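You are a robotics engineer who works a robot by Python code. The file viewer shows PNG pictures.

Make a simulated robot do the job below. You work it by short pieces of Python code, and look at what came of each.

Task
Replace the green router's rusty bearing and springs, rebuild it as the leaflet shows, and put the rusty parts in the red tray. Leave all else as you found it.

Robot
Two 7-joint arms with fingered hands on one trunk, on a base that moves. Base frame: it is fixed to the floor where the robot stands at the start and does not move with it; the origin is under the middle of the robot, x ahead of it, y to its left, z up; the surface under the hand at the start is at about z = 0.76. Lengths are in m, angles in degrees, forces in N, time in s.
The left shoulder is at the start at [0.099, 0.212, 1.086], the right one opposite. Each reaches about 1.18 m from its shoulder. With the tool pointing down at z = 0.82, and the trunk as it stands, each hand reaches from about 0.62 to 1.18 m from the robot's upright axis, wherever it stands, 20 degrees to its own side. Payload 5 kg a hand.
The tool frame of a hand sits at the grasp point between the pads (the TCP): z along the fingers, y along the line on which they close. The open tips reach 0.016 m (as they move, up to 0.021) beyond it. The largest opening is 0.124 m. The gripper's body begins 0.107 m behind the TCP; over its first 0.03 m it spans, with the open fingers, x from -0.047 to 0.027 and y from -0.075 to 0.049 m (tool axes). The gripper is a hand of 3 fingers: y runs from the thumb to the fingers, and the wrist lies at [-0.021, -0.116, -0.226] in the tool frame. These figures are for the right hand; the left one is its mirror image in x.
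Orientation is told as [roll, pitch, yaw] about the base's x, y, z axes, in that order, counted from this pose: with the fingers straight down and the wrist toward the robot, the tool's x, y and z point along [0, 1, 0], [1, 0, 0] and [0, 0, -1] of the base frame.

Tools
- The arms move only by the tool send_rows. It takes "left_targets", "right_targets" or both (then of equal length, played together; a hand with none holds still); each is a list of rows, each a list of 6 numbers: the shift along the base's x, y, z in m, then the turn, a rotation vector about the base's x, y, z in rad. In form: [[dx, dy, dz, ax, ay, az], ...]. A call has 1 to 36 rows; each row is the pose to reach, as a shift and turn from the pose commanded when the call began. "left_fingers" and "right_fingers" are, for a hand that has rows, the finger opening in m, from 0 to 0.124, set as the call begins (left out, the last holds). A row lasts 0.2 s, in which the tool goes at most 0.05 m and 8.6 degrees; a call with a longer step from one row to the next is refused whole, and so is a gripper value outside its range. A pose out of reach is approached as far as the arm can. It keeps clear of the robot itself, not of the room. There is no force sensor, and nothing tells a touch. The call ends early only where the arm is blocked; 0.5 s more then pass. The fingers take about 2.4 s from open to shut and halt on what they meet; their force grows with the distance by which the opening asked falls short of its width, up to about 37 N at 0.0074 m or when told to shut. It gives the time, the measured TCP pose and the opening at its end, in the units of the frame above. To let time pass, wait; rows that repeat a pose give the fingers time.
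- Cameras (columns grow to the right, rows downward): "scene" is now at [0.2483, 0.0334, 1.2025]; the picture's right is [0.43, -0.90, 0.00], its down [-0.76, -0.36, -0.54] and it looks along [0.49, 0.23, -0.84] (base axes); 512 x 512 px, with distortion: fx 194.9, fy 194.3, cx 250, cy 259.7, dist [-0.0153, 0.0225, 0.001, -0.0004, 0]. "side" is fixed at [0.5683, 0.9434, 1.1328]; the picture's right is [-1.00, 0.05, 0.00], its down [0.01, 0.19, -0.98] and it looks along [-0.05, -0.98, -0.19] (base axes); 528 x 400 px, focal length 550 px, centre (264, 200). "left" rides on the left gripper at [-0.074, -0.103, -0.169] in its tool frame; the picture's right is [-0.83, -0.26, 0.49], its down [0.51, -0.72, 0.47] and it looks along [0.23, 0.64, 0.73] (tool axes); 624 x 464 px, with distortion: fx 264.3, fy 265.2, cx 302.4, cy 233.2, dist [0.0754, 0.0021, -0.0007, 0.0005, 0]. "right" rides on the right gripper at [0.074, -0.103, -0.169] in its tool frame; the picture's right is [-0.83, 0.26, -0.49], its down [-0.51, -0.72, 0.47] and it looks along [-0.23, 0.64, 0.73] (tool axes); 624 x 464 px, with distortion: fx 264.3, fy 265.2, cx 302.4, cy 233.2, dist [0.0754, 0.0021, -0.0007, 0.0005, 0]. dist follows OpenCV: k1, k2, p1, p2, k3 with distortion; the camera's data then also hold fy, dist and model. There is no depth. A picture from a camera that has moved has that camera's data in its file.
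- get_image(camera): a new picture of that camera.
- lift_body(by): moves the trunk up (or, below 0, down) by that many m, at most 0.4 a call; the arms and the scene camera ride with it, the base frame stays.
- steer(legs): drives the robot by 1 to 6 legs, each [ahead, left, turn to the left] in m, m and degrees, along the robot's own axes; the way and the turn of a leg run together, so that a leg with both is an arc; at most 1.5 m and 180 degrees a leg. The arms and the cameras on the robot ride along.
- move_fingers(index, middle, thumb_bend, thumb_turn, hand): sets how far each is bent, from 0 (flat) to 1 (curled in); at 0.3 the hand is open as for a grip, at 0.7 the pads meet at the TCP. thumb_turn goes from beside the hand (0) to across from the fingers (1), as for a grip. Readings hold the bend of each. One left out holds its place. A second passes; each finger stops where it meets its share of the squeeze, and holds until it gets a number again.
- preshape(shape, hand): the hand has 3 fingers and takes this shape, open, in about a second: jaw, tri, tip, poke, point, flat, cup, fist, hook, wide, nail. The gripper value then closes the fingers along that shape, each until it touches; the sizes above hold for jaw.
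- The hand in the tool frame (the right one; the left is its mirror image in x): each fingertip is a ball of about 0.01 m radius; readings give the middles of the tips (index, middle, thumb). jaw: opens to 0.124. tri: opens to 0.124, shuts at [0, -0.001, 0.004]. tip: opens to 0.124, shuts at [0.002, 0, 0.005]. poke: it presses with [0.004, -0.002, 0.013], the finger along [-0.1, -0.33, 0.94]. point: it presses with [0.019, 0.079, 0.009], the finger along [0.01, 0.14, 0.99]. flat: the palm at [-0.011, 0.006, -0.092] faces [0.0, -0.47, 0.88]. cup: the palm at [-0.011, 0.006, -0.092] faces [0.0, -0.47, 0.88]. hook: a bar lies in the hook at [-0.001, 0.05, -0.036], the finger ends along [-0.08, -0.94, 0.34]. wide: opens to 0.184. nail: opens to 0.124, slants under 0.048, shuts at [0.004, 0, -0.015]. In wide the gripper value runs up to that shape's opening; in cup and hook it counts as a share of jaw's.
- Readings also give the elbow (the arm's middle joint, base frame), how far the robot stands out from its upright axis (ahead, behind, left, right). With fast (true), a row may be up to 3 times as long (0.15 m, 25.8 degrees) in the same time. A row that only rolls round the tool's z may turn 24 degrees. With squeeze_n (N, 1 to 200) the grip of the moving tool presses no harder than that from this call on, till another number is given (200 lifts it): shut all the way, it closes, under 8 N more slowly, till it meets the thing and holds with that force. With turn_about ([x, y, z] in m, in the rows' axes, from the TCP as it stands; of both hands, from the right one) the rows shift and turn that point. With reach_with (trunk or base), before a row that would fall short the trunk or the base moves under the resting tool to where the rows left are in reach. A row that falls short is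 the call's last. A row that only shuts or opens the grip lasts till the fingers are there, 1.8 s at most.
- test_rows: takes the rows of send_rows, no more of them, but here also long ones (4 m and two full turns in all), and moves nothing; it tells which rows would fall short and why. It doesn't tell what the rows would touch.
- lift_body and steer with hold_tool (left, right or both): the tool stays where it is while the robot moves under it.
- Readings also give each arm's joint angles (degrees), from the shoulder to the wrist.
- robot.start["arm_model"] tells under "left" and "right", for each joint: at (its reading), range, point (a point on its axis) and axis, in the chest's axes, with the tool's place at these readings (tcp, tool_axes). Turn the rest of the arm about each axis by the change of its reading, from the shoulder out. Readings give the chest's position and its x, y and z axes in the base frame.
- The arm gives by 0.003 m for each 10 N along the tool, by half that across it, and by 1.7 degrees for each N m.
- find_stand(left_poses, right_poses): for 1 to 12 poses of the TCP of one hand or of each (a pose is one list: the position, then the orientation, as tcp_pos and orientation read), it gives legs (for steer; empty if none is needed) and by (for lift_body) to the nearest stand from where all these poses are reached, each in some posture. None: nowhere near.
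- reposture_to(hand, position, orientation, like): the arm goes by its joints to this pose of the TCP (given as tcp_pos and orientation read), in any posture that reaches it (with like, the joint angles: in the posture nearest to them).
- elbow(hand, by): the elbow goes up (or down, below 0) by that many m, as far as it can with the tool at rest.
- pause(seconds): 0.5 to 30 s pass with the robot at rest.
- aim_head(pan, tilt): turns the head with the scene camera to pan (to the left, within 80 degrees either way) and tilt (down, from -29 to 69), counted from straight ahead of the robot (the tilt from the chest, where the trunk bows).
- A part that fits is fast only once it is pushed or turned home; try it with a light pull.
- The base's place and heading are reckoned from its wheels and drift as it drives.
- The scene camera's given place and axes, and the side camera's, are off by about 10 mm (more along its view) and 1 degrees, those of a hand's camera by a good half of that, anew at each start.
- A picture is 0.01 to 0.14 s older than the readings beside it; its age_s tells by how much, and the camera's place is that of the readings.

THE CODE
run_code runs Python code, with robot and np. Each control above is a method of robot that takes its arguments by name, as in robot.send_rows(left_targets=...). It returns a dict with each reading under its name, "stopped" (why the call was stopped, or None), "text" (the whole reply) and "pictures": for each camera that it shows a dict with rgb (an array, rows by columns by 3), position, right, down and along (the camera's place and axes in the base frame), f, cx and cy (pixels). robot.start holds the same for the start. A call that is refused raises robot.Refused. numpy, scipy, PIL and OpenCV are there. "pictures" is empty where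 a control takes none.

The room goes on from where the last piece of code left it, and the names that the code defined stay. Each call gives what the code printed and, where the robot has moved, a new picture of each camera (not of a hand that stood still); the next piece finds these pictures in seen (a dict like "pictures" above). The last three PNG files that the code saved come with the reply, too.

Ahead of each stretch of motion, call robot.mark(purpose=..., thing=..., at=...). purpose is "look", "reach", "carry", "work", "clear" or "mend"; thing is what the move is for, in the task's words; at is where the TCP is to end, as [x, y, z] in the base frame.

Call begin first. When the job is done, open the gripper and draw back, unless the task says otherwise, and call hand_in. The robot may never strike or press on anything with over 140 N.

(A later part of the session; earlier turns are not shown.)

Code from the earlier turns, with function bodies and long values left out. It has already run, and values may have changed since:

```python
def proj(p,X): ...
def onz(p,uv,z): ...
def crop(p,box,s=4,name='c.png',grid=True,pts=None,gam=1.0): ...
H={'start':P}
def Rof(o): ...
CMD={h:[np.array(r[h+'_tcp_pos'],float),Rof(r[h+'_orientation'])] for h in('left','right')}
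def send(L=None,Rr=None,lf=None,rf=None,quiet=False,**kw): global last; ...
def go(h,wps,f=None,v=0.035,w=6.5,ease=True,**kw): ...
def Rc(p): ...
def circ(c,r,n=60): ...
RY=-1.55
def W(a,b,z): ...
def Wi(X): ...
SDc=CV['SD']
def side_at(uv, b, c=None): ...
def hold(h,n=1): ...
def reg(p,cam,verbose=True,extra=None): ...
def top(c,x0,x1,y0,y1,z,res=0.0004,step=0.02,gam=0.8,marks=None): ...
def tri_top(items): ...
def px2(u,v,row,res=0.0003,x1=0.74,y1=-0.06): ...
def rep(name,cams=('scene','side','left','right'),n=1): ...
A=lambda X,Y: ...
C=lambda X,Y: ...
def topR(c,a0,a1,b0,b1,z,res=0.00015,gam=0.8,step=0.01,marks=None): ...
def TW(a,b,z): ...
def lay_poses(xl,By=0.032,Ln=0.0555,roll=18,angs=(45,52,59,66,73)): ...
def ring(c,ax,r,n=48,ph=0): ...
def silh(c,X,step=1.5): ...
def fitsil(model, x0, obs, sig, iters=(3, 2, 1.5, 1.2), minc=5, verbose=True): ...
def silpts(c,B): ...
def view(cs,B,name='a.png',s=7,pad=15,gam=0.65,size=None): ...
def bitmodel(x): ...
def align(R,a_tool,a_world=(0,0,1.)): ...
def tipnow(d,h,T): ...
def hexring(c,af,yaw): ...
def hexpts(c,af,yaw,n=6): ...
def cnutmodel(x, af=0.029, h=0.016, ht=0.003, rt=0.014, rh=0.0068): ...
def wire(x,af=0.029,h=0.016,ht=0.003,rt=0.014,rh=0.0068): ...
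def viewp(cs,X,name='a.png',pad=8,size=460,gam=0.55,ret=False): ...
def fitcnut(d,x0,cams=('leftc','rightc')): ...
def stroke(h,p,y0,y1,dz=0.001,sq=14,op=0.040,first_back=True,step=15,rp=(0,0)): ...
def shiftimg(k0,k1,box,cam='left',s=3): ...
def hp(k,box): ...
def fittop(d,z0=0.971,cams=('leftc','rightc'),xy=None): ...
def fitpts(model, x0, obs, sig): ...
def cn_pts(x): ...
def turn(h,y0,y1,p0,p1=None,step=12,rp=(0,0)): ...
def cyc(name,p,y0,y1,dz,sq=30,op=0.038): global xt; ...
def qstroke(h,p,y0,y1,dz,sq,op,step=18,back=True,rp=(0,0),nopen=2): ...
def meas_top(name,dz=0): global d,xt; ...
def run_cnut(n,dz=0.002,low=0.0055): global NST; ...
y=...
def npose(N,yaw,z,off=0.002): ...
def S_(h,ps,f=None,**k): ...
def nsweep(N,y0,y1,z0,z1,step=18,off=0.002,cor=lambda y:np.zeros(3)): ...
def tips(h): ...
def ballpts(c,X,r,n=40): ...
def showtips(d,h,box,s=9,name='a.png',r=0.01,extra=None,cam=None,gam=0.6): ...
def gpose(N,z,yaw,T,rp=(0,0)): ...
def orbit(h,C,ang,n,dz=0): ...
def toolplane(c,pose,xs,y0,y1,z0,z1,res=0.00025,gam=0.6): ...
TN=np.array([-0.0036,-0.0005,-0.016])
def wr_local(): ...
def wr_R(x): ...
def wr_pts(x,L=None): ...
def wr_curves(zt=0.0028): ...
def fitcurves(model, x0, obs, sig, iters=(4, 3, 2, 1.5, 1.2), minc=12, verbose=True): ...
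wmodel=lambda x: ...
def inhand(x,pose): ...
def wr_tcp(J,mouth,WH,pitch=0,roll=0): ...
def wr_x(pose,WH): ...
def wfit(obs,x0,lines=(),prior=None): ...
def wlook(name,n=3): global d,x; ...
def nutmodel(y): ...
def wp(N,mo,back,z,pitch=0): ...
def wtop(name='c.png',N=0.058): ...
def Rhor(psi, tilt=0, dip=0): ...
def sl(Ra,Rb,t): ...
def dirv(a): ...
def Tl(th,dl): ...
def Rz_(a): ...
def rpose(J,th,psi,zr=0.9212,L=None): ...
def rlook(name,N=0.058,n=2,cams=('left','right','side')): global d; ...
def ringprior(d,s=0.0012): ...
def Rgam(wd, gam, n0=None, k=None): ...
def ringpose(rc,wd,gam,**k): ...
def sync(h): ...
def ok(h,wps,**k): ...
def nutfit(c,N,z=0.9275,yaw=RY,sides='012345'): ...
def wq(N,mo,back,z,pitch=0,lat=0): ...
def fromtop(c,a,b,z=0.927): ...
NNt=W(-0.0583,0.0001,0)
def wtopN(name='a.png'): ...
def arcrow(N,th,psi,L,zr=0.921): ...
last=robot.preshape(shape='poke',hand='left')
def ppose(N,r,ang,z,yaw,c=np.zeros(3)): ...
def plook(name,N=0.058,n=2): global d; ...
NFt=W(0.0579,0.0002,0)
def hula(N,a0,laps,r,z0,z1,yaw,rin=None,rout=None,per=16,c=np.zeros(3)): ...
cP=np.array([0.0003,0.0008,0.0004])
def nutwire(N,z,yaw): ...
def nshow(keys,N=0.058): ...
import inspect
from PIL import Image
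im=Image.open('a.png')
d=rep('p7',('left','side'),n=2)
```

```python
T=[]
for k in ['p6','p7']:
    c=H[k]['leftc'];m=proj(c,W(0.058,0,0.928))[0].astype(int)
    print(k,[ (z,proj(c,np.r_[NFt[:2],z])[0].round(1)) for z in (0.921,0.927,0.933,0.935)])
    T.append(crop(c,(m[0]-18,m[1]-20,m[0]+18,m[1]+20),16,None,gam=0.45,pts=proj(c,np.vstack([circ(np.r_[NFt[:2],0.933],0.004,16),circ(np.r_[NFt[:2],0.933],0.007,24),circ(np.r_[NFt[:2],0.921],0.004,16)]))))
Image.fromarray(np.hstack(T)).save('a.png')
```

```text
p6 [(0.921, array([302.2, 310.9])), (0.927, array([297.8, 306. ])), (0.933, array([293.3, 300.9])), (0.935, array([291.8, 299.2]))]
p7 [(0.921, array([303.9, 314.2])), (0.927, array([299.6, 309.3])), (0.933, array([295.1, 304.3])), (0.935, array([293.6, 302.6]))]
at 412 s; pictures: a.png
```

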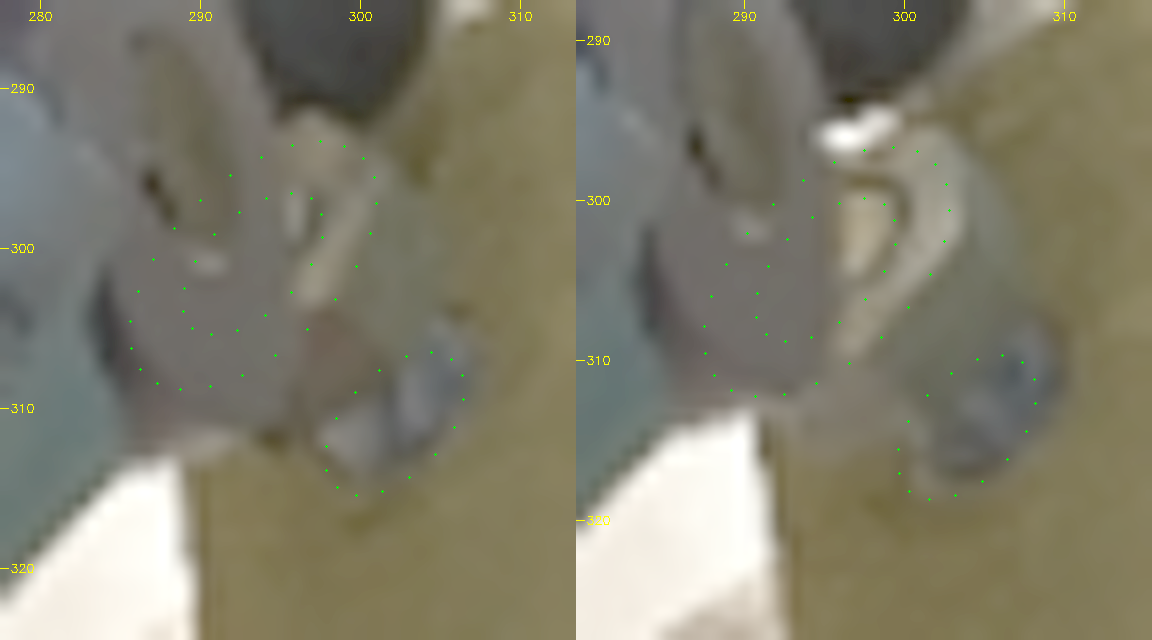

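```python
p1,R1=ppose(NNt,0.021,-100,0.9315,-80,cP)
p0,R0=CMD['left']
wps=[(p0+[0,0,0.06],None),(np.r_[p0[0]-0.02,p0[1],1.03],Rof([0,-25,-97])),(np.r_[p1[0]+0.02,p1[1],1.03],Rof([0,-25,-83])),(p1+[0,0,0.06],R1),(p1+[0,0,0.015],R1),(p1,R1,0.008)]
print(ok('left',wps))
if ok('left',wps):
    robot.mark(purpose='reach',thing='near stud nut',at=list(p1))
    go('left',wps[:5],v=0.035)
    t=plook('p8',N=-0.058)
    print((t-(np.r_[NNt[:2],0.9315+0.015]+dirv(-100)*0.021))*1e3)
```

```text
True
t 414.6 stopped None
left [0.4968, 0.0722, 0.9487] [0.4, -25.0, -80.1] w 0.0 err mm [-0.4  0.4 -0.6] deg [ 0.1 -0.4  0.1] 
   tips [[-0.0035, 0.0013, 0.0043], [0.0134, -0.0033, -0.0569], [-0.008, -0.0041, -0.0498]] q [88.4, 62.9, -74.7, 120.3, 113.1, -34.2, -45.8]
left true tcp [0.4958 0.0726 0.9491] router [-0.0595 -0.014   0.9491] dev mm [-1.4  0.7 -0.2] deg [ 0.1 -0.3  0.2]
tip [-0.0623 -0.0177  0.9457] tool [-0.0035, 0.0013, 0.0043]
[-0.8605  3.0251 -0.8169]
at 415 s; pictures: scene, left, side, a.png
```

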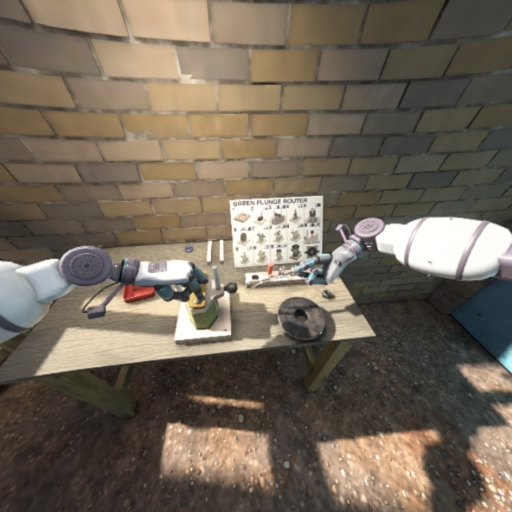

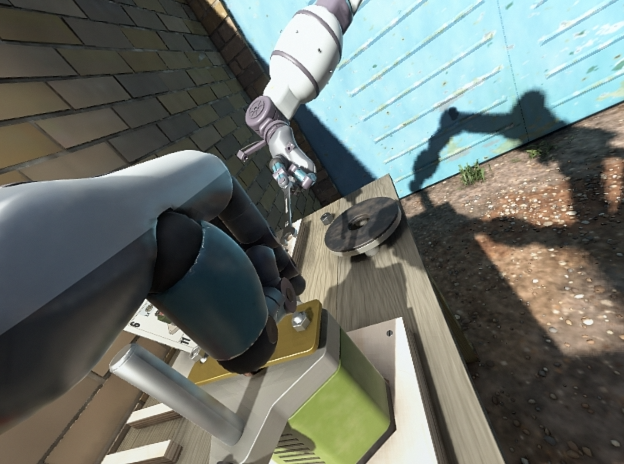

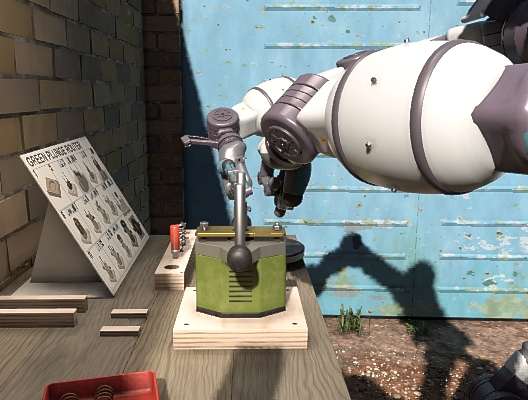

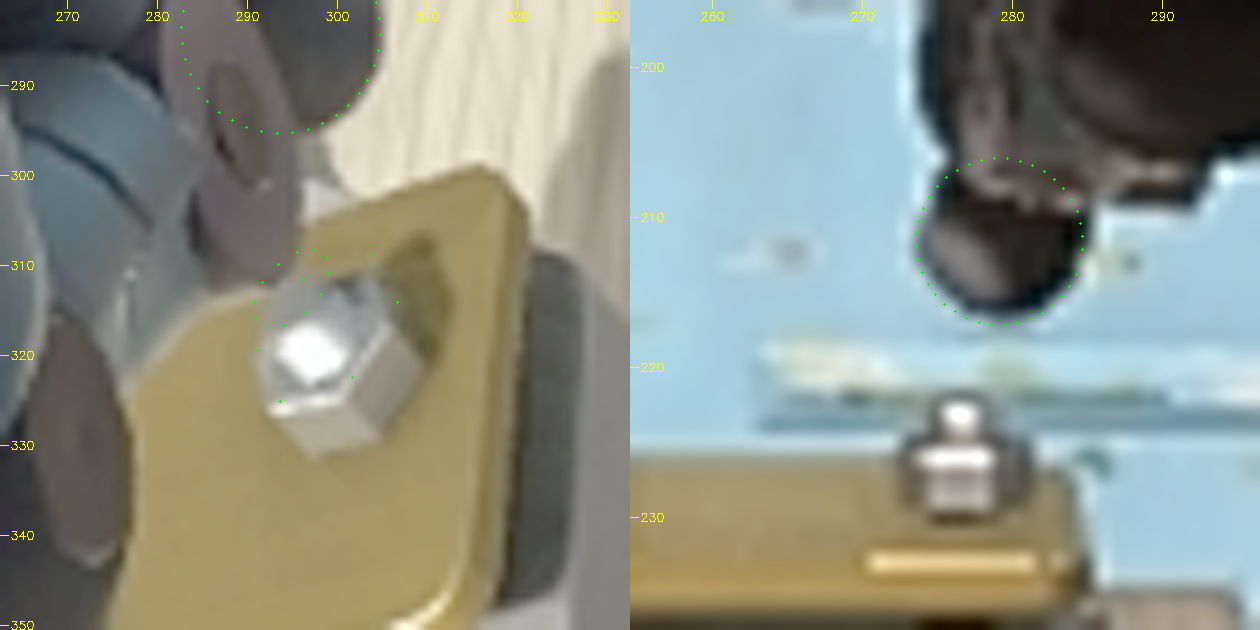

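```python
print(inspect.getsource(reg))
c=d['leftc']
S1=onz(c,(297.2,319.8),0.933);print(S1,Wi(S1),NNt)
print(side_at if 0 else '', proj(SDc,np.r_[NNt[:2],0.933]),proj(SDc,S1))
y=nutfit(c,S1,sides='345')
viewp([c],np.vstack([nutwire(y,0.921,y[3]),circ(np.r_[y[:2],0.933],0.004,12)]),pad=10,size=700)
```

```text
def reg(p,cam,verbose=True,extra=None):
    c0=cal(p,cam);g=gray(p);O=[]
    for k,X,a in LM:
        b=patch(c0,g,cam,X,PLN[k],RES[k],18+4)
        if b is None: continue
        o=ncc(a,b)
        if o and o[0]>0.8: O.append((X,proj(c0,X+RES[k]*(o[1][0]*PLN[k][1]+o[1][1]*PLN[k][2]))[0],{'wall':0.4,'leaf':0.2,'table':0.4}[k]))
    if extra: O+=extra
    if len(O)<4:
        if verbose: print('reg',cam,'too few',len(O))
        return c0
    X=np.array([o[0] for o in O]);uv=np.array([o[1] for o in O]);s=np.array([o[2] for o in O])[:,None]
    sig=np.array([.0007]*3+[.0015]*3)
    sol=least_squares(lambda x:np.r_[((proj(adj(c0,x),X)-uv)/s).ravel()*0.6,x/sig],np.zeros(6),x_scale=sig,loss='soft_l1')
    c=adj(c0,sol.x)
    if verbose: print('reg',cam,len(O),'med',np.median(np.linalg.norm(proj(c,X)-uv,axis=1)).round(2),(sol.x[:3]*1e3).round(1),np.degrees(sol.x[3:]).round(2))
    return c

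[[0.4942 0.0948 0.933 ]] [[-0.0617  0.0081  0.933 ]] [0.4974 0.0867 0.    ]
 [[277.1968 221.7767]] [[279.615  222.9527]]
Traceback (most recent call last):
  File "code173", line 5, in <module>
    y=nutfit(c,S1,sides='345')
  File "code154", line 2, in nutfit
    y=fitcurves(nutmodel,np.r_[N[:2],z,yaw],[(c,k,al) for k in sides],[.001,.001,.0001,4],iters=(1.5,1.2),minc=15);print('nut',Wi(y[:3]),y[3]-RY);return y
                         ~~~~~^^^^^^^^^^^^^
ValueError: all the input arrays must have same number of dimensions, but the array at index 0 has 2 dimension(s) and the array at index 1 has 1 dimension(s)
at 415 s; pictures: none, as the robot has not moved
```

```python
viewp([c,c],np.vstack([nutwire(NNt,0.921,RY+53),circ(np.r_[NNt[:2],0.933],0.004,12)]),pad=10,size=700)
```

```text
at 415 s; pictures: a.png
```

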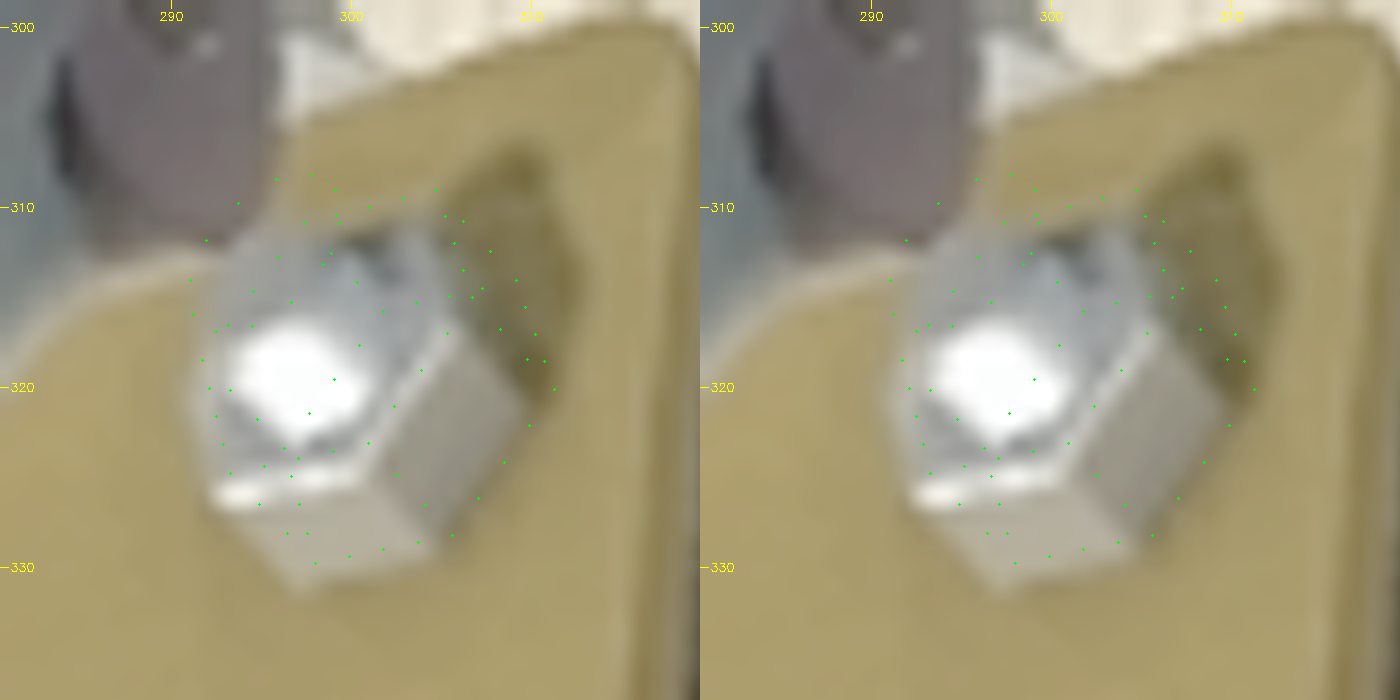

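```python
cQ=cP+np.array([0.0009,-0.0015,0.0003])
robot.mark(purpose='work',thing='near stud nut',at=[0.497,0.071,0.935])
pre=[ppose(NNt,0.021,-100,z,-80,cQ) for z in(0.940,0.934,0.9315)]
send(L=pre+hula(NNt,-100,4,0.011,0.9315,0.9325,-80,rin=0.021,rout=0.021,c=cQ))
d=rep('p9',('left','side'),n=2)
nshow(['p8','p9'],N=-0.058)
```

```text
t 429.0 stopped None
left [0.4996, 0.0708, 0.9356] [0.2, -24.8, -80.1] w 0.0 err mm [1.5 0.5 0. ] deg [ 0.2 -0.1 -0. ] 
   tips [[-0.0046, 0.0018, 0.004], [0.0134, -0.0033, -0.0569], [-0.008, -0.0038, -0.0496]] q [87.7, 62.2, -75.3, 119.5, 112.7, -33.6, -46.7]
left true tcp [0.4989 0.0692 0.9348] router [-0.0563 -0.0174  0.9348] dev mm [ 0.8 -1.2 -0.8] deg [ 0.2 -0.1  0.1]
at 429 s; pictures: scene, left, side, a.png
```

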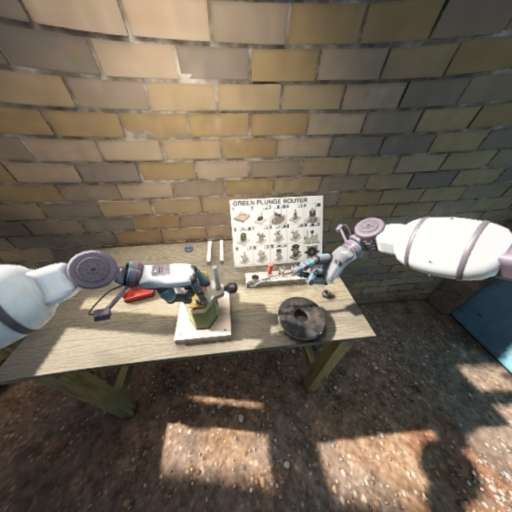

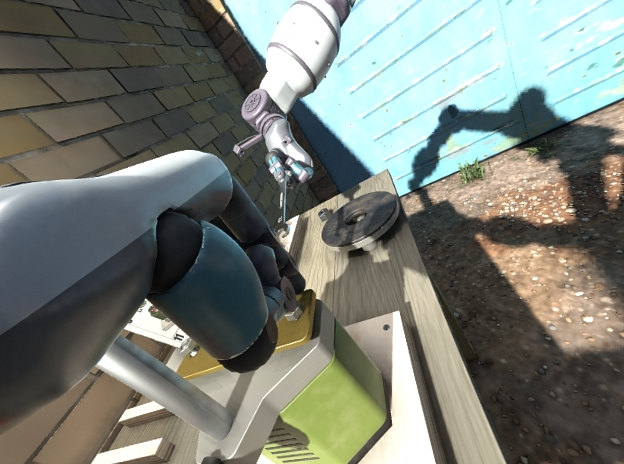

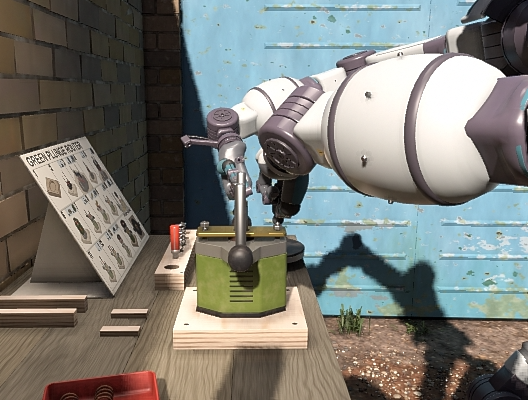

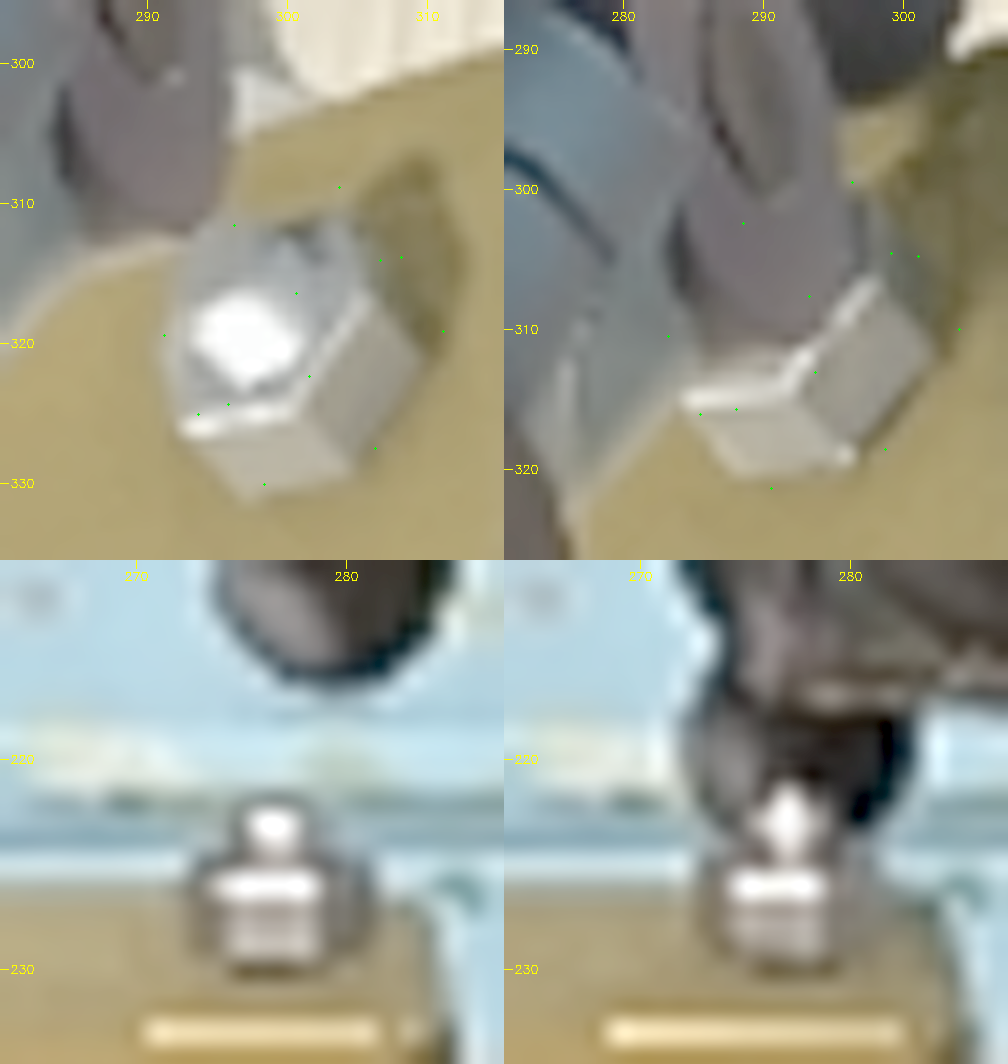

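```python
send(L=hula(NNt,-100,1,0.0095,0.9305,0.9305,-80,rin=0.019,rout=0.021,c=cQ+[-0.0008,0,0],per=20))
d=rep('p10',('left','side'),n=2)
nshow(['p9','p10'],N=-0.058)
```

```text
t 433.4 stopped None
left [0.4974, 0.0688, 0.933] [0.3, -24.9, -80.1] w 0.0 err mm [ 0.1 -1.5 -0.6] deg [ 0.1 -0.3  0. ] 
   tips [[-0.0046, 0.0018, 0.004], [0.0134, -0.0033, -0.0569], [-0.008, -0.0038, -0.0496]] q [87.6, 62.3, -75.3, 119.8, 112.4, -33.4, -46.5]
left true tcp [0.4958 0.0688 0.9337] router [-0.0594 -0.0179  0.9337] dev mm [-1.5 -1.6  0.1] deg [ 0.2 -0.2  0.1]
at 433 s; pictures: scene, side, a.png
```

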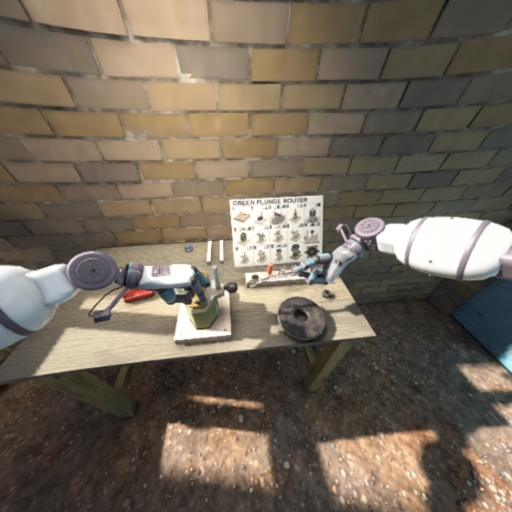

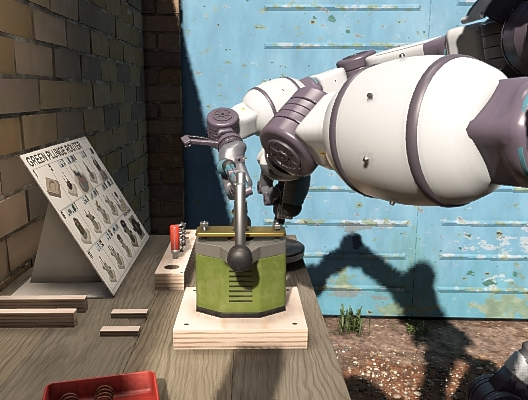

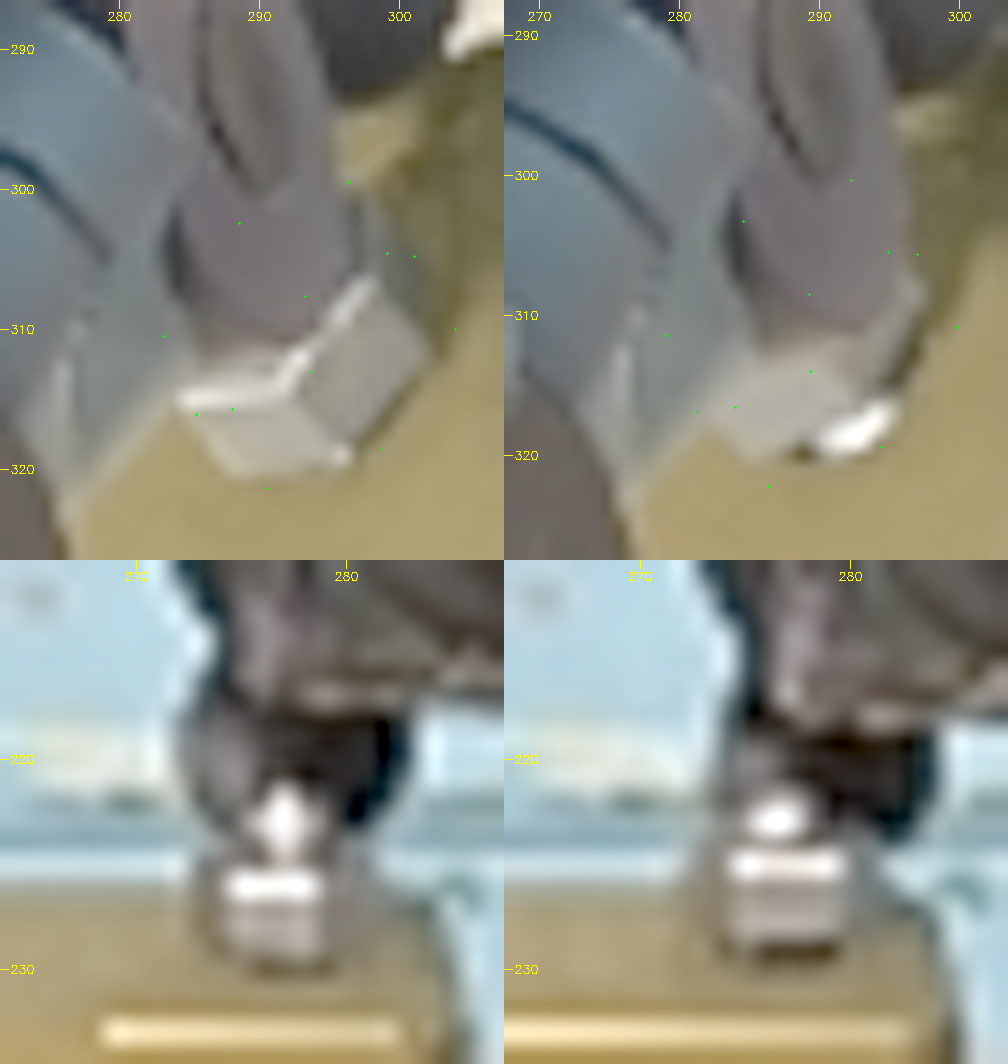

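```python
send(L=hula(NNt,-100,6,0.011,0.931,0.934,-80,rin=0.019,rout=0.023,c=cQ+[-0.0005,0,0]))
d=rep('p11',('left','side'),n=3)
nshow(['p10','p11'],N=-0.058)
crop(d['side'],(190,208,295,240),14,'b.png',gam=0.7)
```

```text
t 454.5 stopped None
left [0.4971, 0.0685, 0.9372] [0.3, -24.8, -80.1] w 0.0 err mm [-0.2  0.1  0.1] deg [ 0.2 -0.2  0. ] 
   tips [[-0.0049, -0.0002, 0.003], [0.0134, -0.0033, -0.0569], [-0.008, -0.0038, -0.0496]] q [87.4, 62.2, -74.7, 120.0, 111.9, -33.7, -45.8]
left true tcp [0.4955 0.0686 0.9389] router [-0.0597 -0.0181  0.9389] dev mm [-1.8  0.2  1.8] deg [ 0.3 -0.3  0.2]
at 454 s; pictures: scene, left, side, a.png, b.png
```

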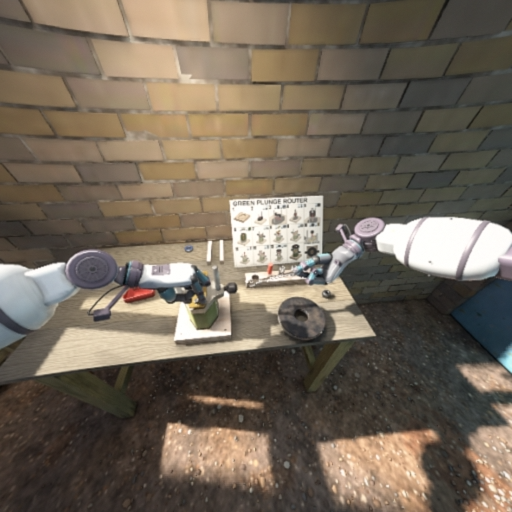

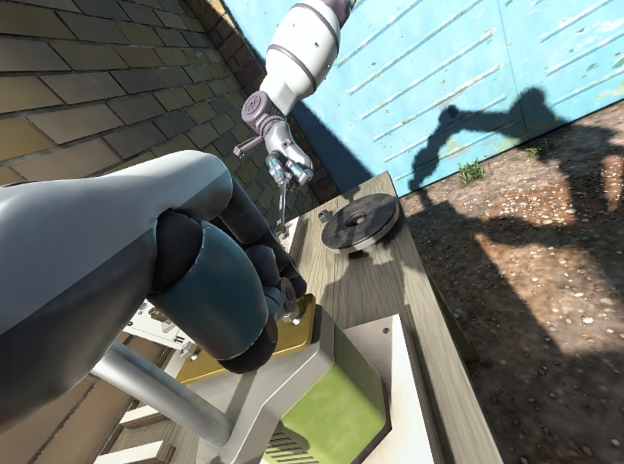

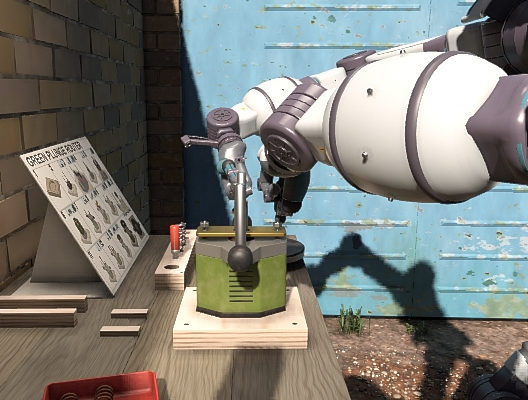

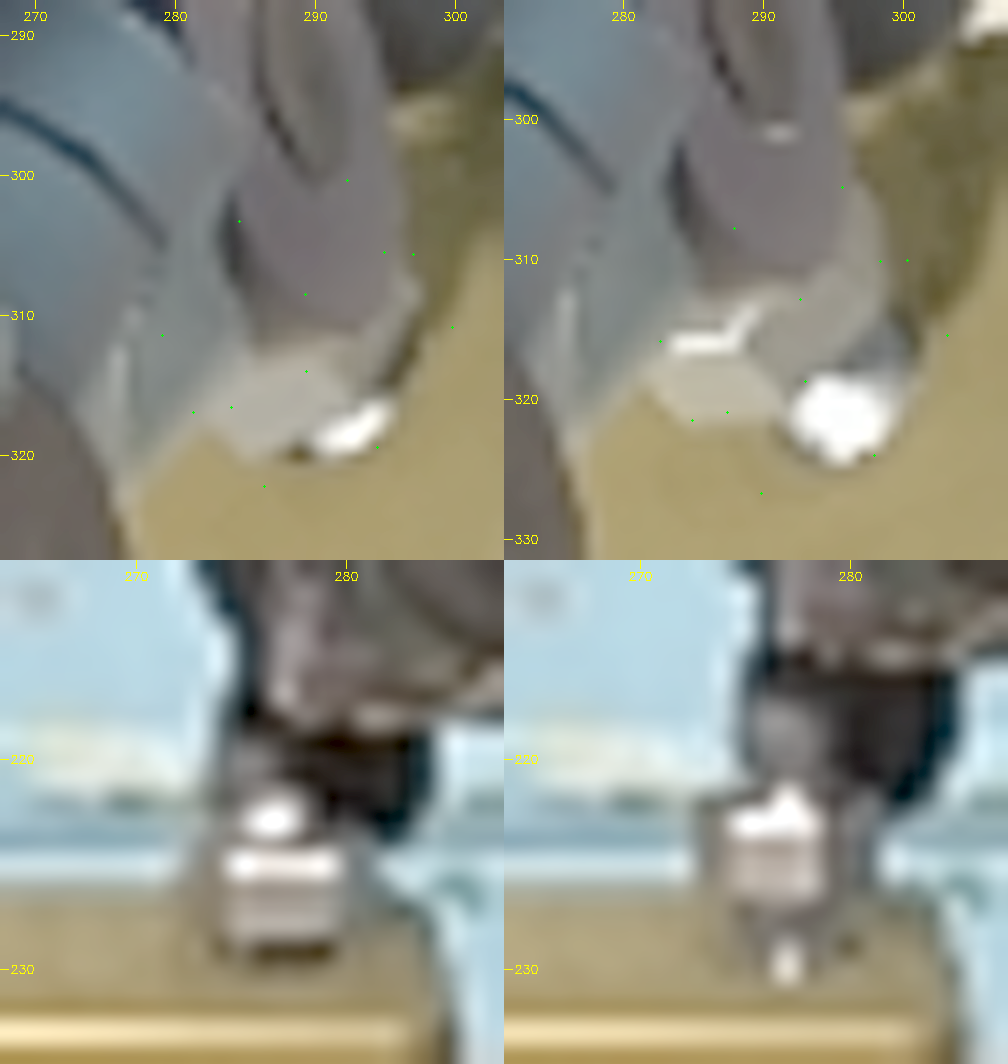

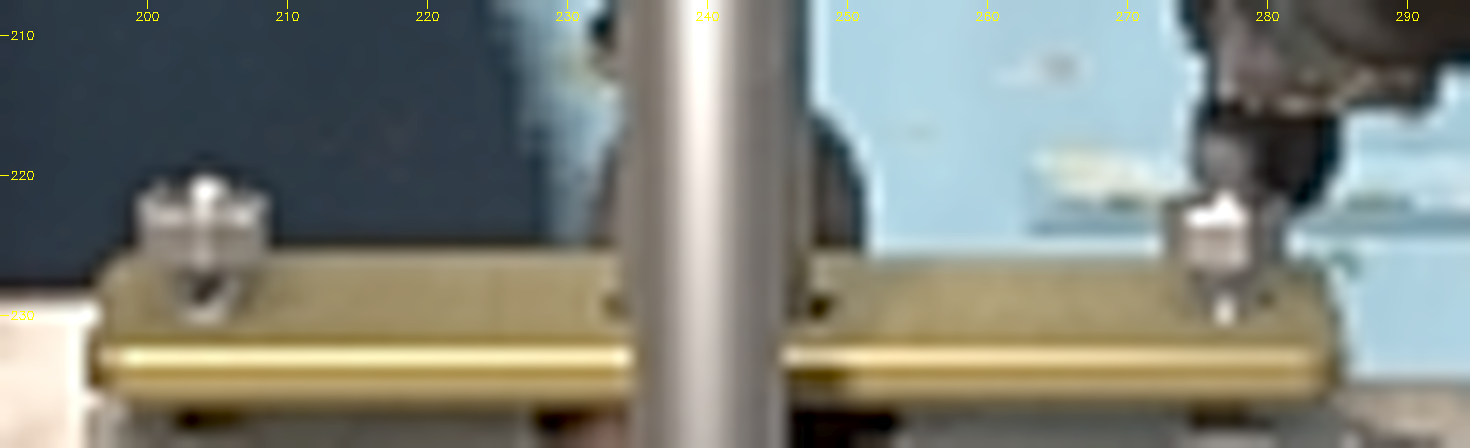

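```python
print(TN)
NNt2=NNt+np.array([0.0003,0.0008,0])
pg,Rg=gpose(NNt2,0.939,-105,TN)
robot.mark(purpose='reach',thing='near stud nut',at=[float(v) for v in pg])
p0,R0=CMD['left']
wps=[(p0+[0,0,0.025],None),(pg+[0,0,0.07],Rg)]
print(ok('left',wps+[(pg,Rg),gpose(NNt2,0.96,-65,TN)]))
go('left',wps,v=0.03)
last=robot.preshape(shape='nail',hand='left')
send(L=[(pg+[0,0,z],Rg) for z in(0.066,0.06,0.052,0.044,0.036,0.03,0.026,0.023,0.021,0.02)],lf=0.025)
d=rep('q0',('left','side'),n=2)
ex=nutwire(NNt2,0.926,RY)
m=proj(d['leftc'],W(-0.058,0,0.935))[0].astype(int);a=showtips(d,'left',(m[0]-50,m[1]-50,m[0]+50,m[1]+50),7,None,r=0.008,extra=ex)
m=proj(d['sidec'],W(-0.058,0,0.935))[0].astype(int);b=showtips(d,'left',(m[0]-25,m[1]-32,m[0]+25,m[1]+18),14,None,cam='side',r=0.008,gam=0.8,extra=ex)
Image.fromarray(np.hstack([a,b])).save('a.png')
```

```text
[-0.0036 -0.0005 -0.016 ]
True
t 456.7 stopped None
left [0.5018, 0.0861, 0.9932] [0.3, -0.1, -105.3] w 0.0 err mm [0.7 0.  0.2] deg [-0.2 -0.3 -0.3] 
   tips [[-0.0038, 0.001, 0.0041], [0.0134, -0.0033, -0.0569], [-0.008, -0.0038, -0.0496]] q [105.1, 51.0, -78.5, 112.9, 110.7, -68.6, -48.3]
t 460.2 stopped None
left [0.5017, 0.0852, 0.9435] [0.3, -0.1, -105.3] w 0.0249 err mm [ 0.6 -0.9  0.5] deg [-0.2 -0.3 -0.3] 
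   tips [[-0.0051, 0.0217, -0.0138], [0.0134, -0.0033, -0.0569], [-0.0032, -0.0226, -0.0155]] q [101.6, 51.0, -80.5, 112.3, 107.8, -65.6, -50.5]
left true tcp [0.5001 0.0863 0.9433] router [-0.0556 -0.0002  0.9433] dev mm [-1.   0.3  0.3] deg [-0.1 -0.4 -0.1]
at 460 s; pictures: scene, left, side, a.png
```

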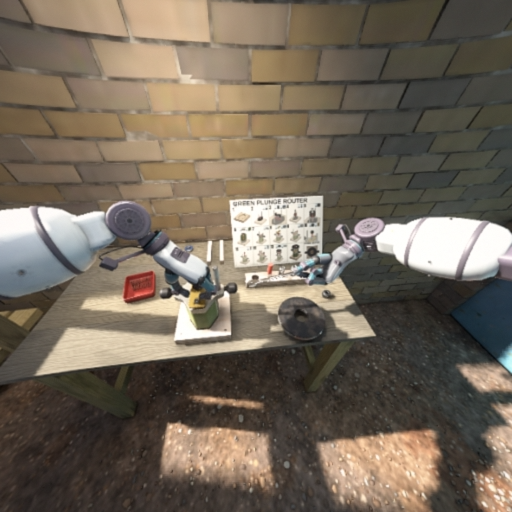

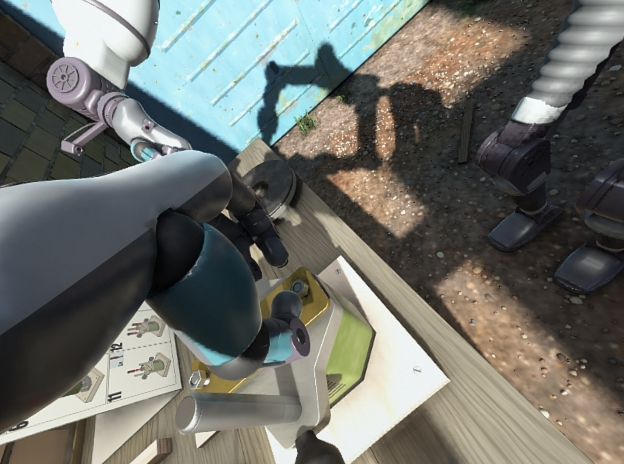

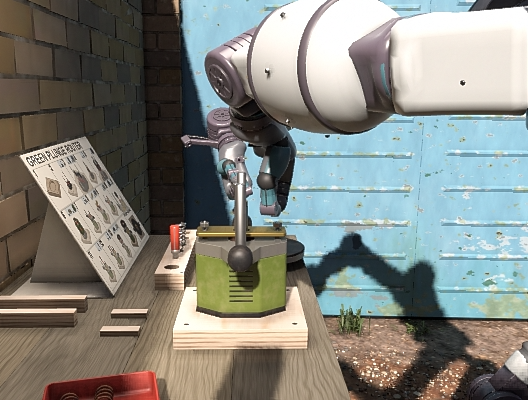

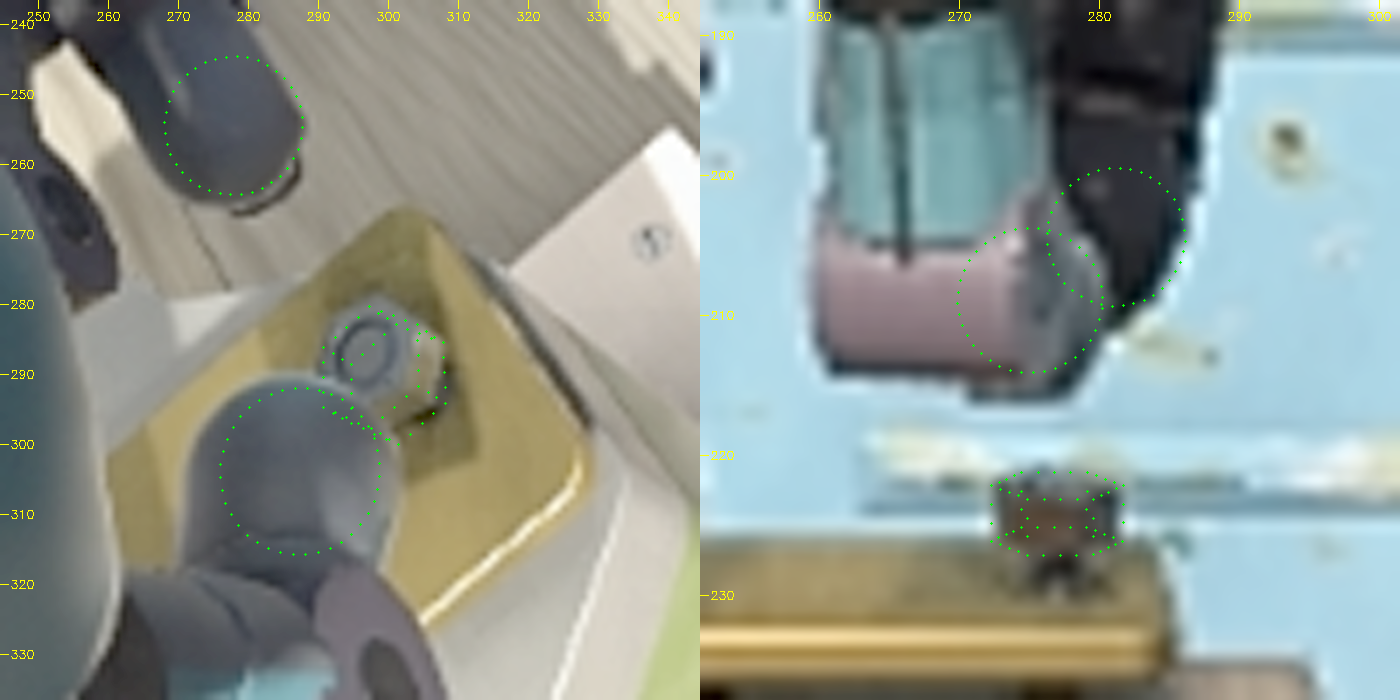

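```python
NNt2=NNt+np.array([0.001,-0.0003,0])
pg,Rg=gpose(NNt2,0.939,-105,TN)
send(L=[(pg+[0,0,z],Rg) for z in(0.014,0.008,0.003,0)],quiet=True)
send(L=hold('left',1),lf=0.0,squeeze_n=8)
robot.mark(purpose='work',thing='near stud nut',at=[float(v) for v in pg+[0,0,0.012]])
rows=[gpose(NNt2,0.939+0.0002*i/5,-105+40*i/5,TN) for i in range(1,6)]+[gpose(NNt2,z,-65,TN) for z in(0.940,0.9415,0.943)]
send(L=rows)
d=rep('q1',('left','side'),n=2)
ex=nutwire(NNt2,0.930,RY)
m=proj(d['leftc'],W(-0.058,0,0.93))[0].astype(int);a=showtips(d,'left',(m[0]-50,m[1]-50,m[0]+50,m[1]+50),7,None,r=0.008,extra=ex)
m=proj(d['sidec'],W(-0.058,0,0.93))[0].astype(int);b=crop(d['side'],(m[0]-25,m[1]-32,m[0]+25,m[1]+18),14,None,gam=0.7)
Image.fromarray(np.hstack([a,b])).save('a.png')
```

```text
t 463.1 stopped None
left [0.501, 0.0852, 0.9255] [0.3, 0.0, -105.3] w 0.0057 err mm [-0.8  0.2  2.5] deg [-0.1 -0.3 -0.3] 
   tips [[-0.006, 0.0128, -0.0141], [0.0125, -0.0037, -0.0632], [-0.003, -0.0155, -0.0168]] q [100.1, 50.7, -80.9, 111.8, 106.5, -64.7, -51.1]
t 465.2 stopped None
left [0.5032, 0.0871, 0.9257] [0.1, 0.1, -65.1] w 0.0048 err mm [ 1.3 -0.4 -1.3] deg [ 0.1 -0.  -0.1] 
   tips [[-0.0067, 0.0117, -0.0132], [0.0131, -0.0025, -0.0713], [-0.0028, -0.016, -0.0158]] q [101.5, 57.0, -84.3, 123.9, 77.6, -51.8, 2.3]
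left true tcp [0.5015 0.0868 0.9259] router [-0.0542  0.0003  0.9259] dev mm [-0.4 -0.6 -1.1] deg [ 0.2 -0.1  0. ]
at 465 s; pictures: scene, left, side, a.png
```

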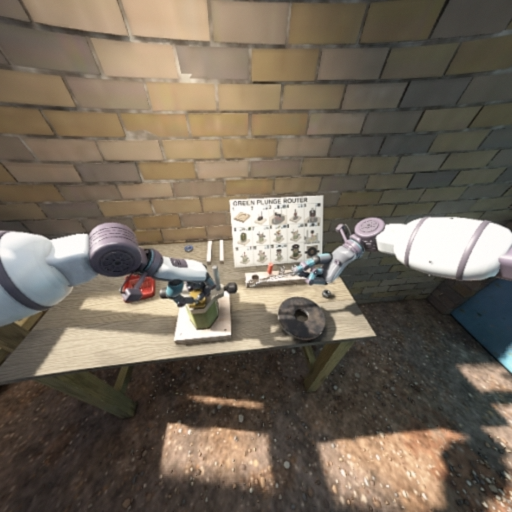

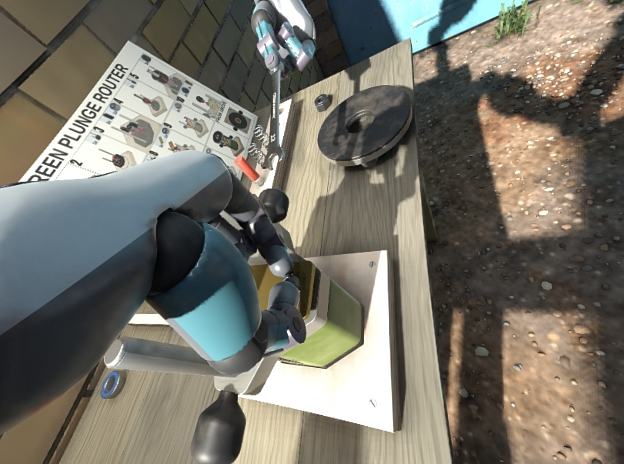

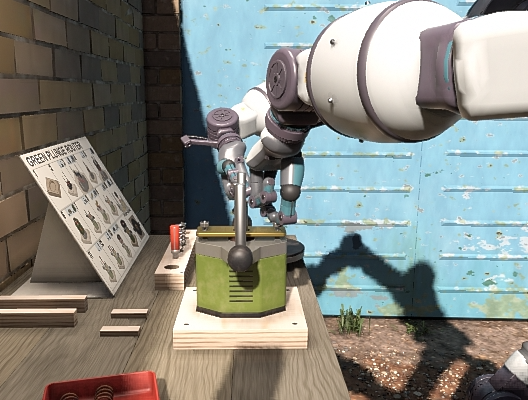

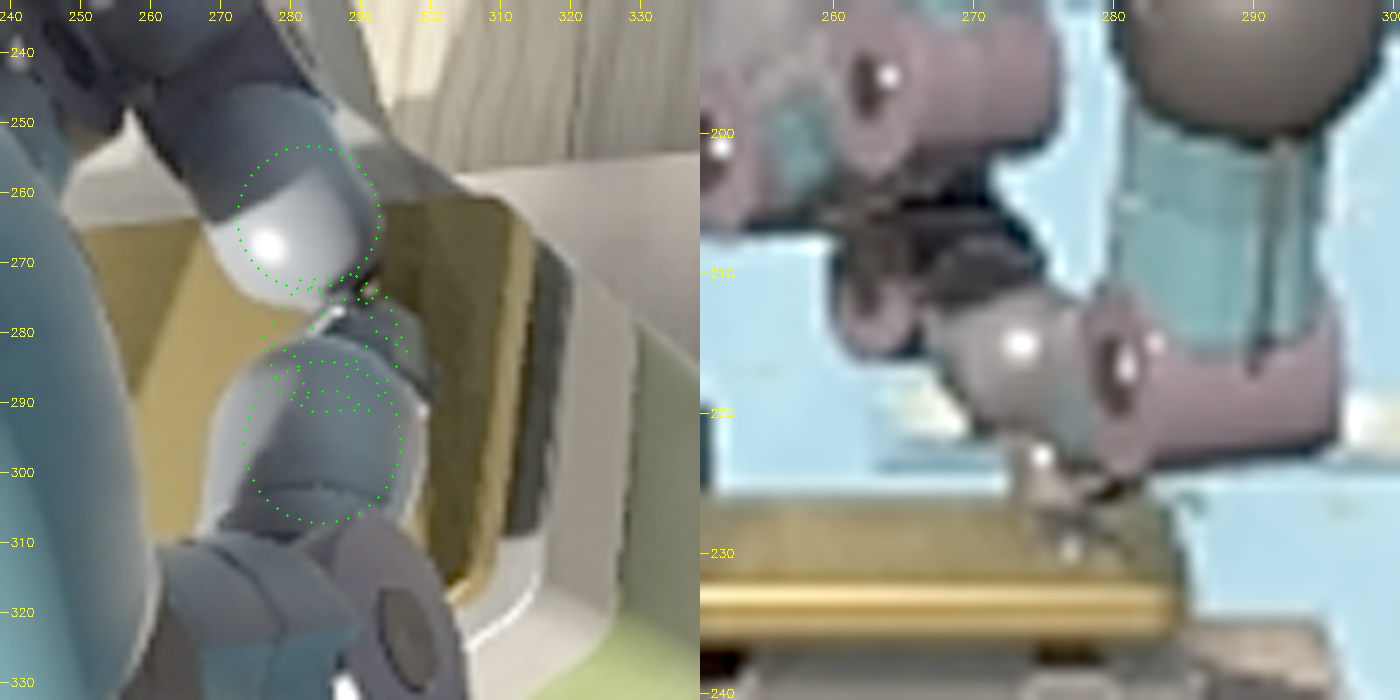

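```python
robot.mark(purpose='mend',thing='near stud nut',at=[float(v) for v in gpose(NNt2,0.937,-95,TN)[0]])
rows=[gpose(NNt2,0.943,-65,TN),gpose(NNt2,0.943,-72,TN),gpose(NNt2,0.943,-80,TN),gpose(NNt2,0.942,-88,TN),gpose(NNt2,0.940,-95,TN),gpose(NNt2,0.937,-95,TN),gpose(NNt2,0.937,-95,TN)]
send(L=rows,lf=0.023)
def nlook(name,N,z=0.926,a=-0.058,n=2):
    global d
    d=rep(name,('left','side'),n=n)
    ex=nutwire(N,z,RY);X=np.r_[N[:2],z+0.004]
    m=proj(d['leftc'],X)[0].astype(int);A=crop(d['leftc'],(m[0]-35,m[1]-35,m[0]+35,m[1]+35),10,None,pts=proj(d['leftc'],ex),gam=0.55)
    m=proj(d['sidec'],X)[0].astype(int);B=crop(d['side'],(m[0]-17,m[1]-22,m[0]+18,m[1]+13),20,None,gam=0.7)
    B=np.pad(B,((0,700),(0,700),(0,0)))[:700,:700]
    Image.fromarray(np.hstack([A,B])).save('a.png')
nlook('q2',NNt2)
```

```text
t 467.7 stopped None
left [0.5034, 0.0863, 0.9212] [0.3, -0.1, -95.1] w 0.0233 err mm [1.4 0.7 0.2] deg [-0.1 -0.3 -0.1] 
   tips [[-0.0052, 0.021, -0.0138], [0.0123, -0.0047, -0.0575], [-0.0031, -0.0225, -0.0159]] q [100.8, 52.8, -82.6, 114.6, 101.7, -58.9, -40.4]
left true tcp [0.502  0.0839 0.919 ] router [-0.0537 -0.0025  0.919 ] dev mm [ 0.  -1.6 -2. ] deg [-0.1 -0.3 -0. ]
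at 468 s; pictures: scene, left, side, a.png
```

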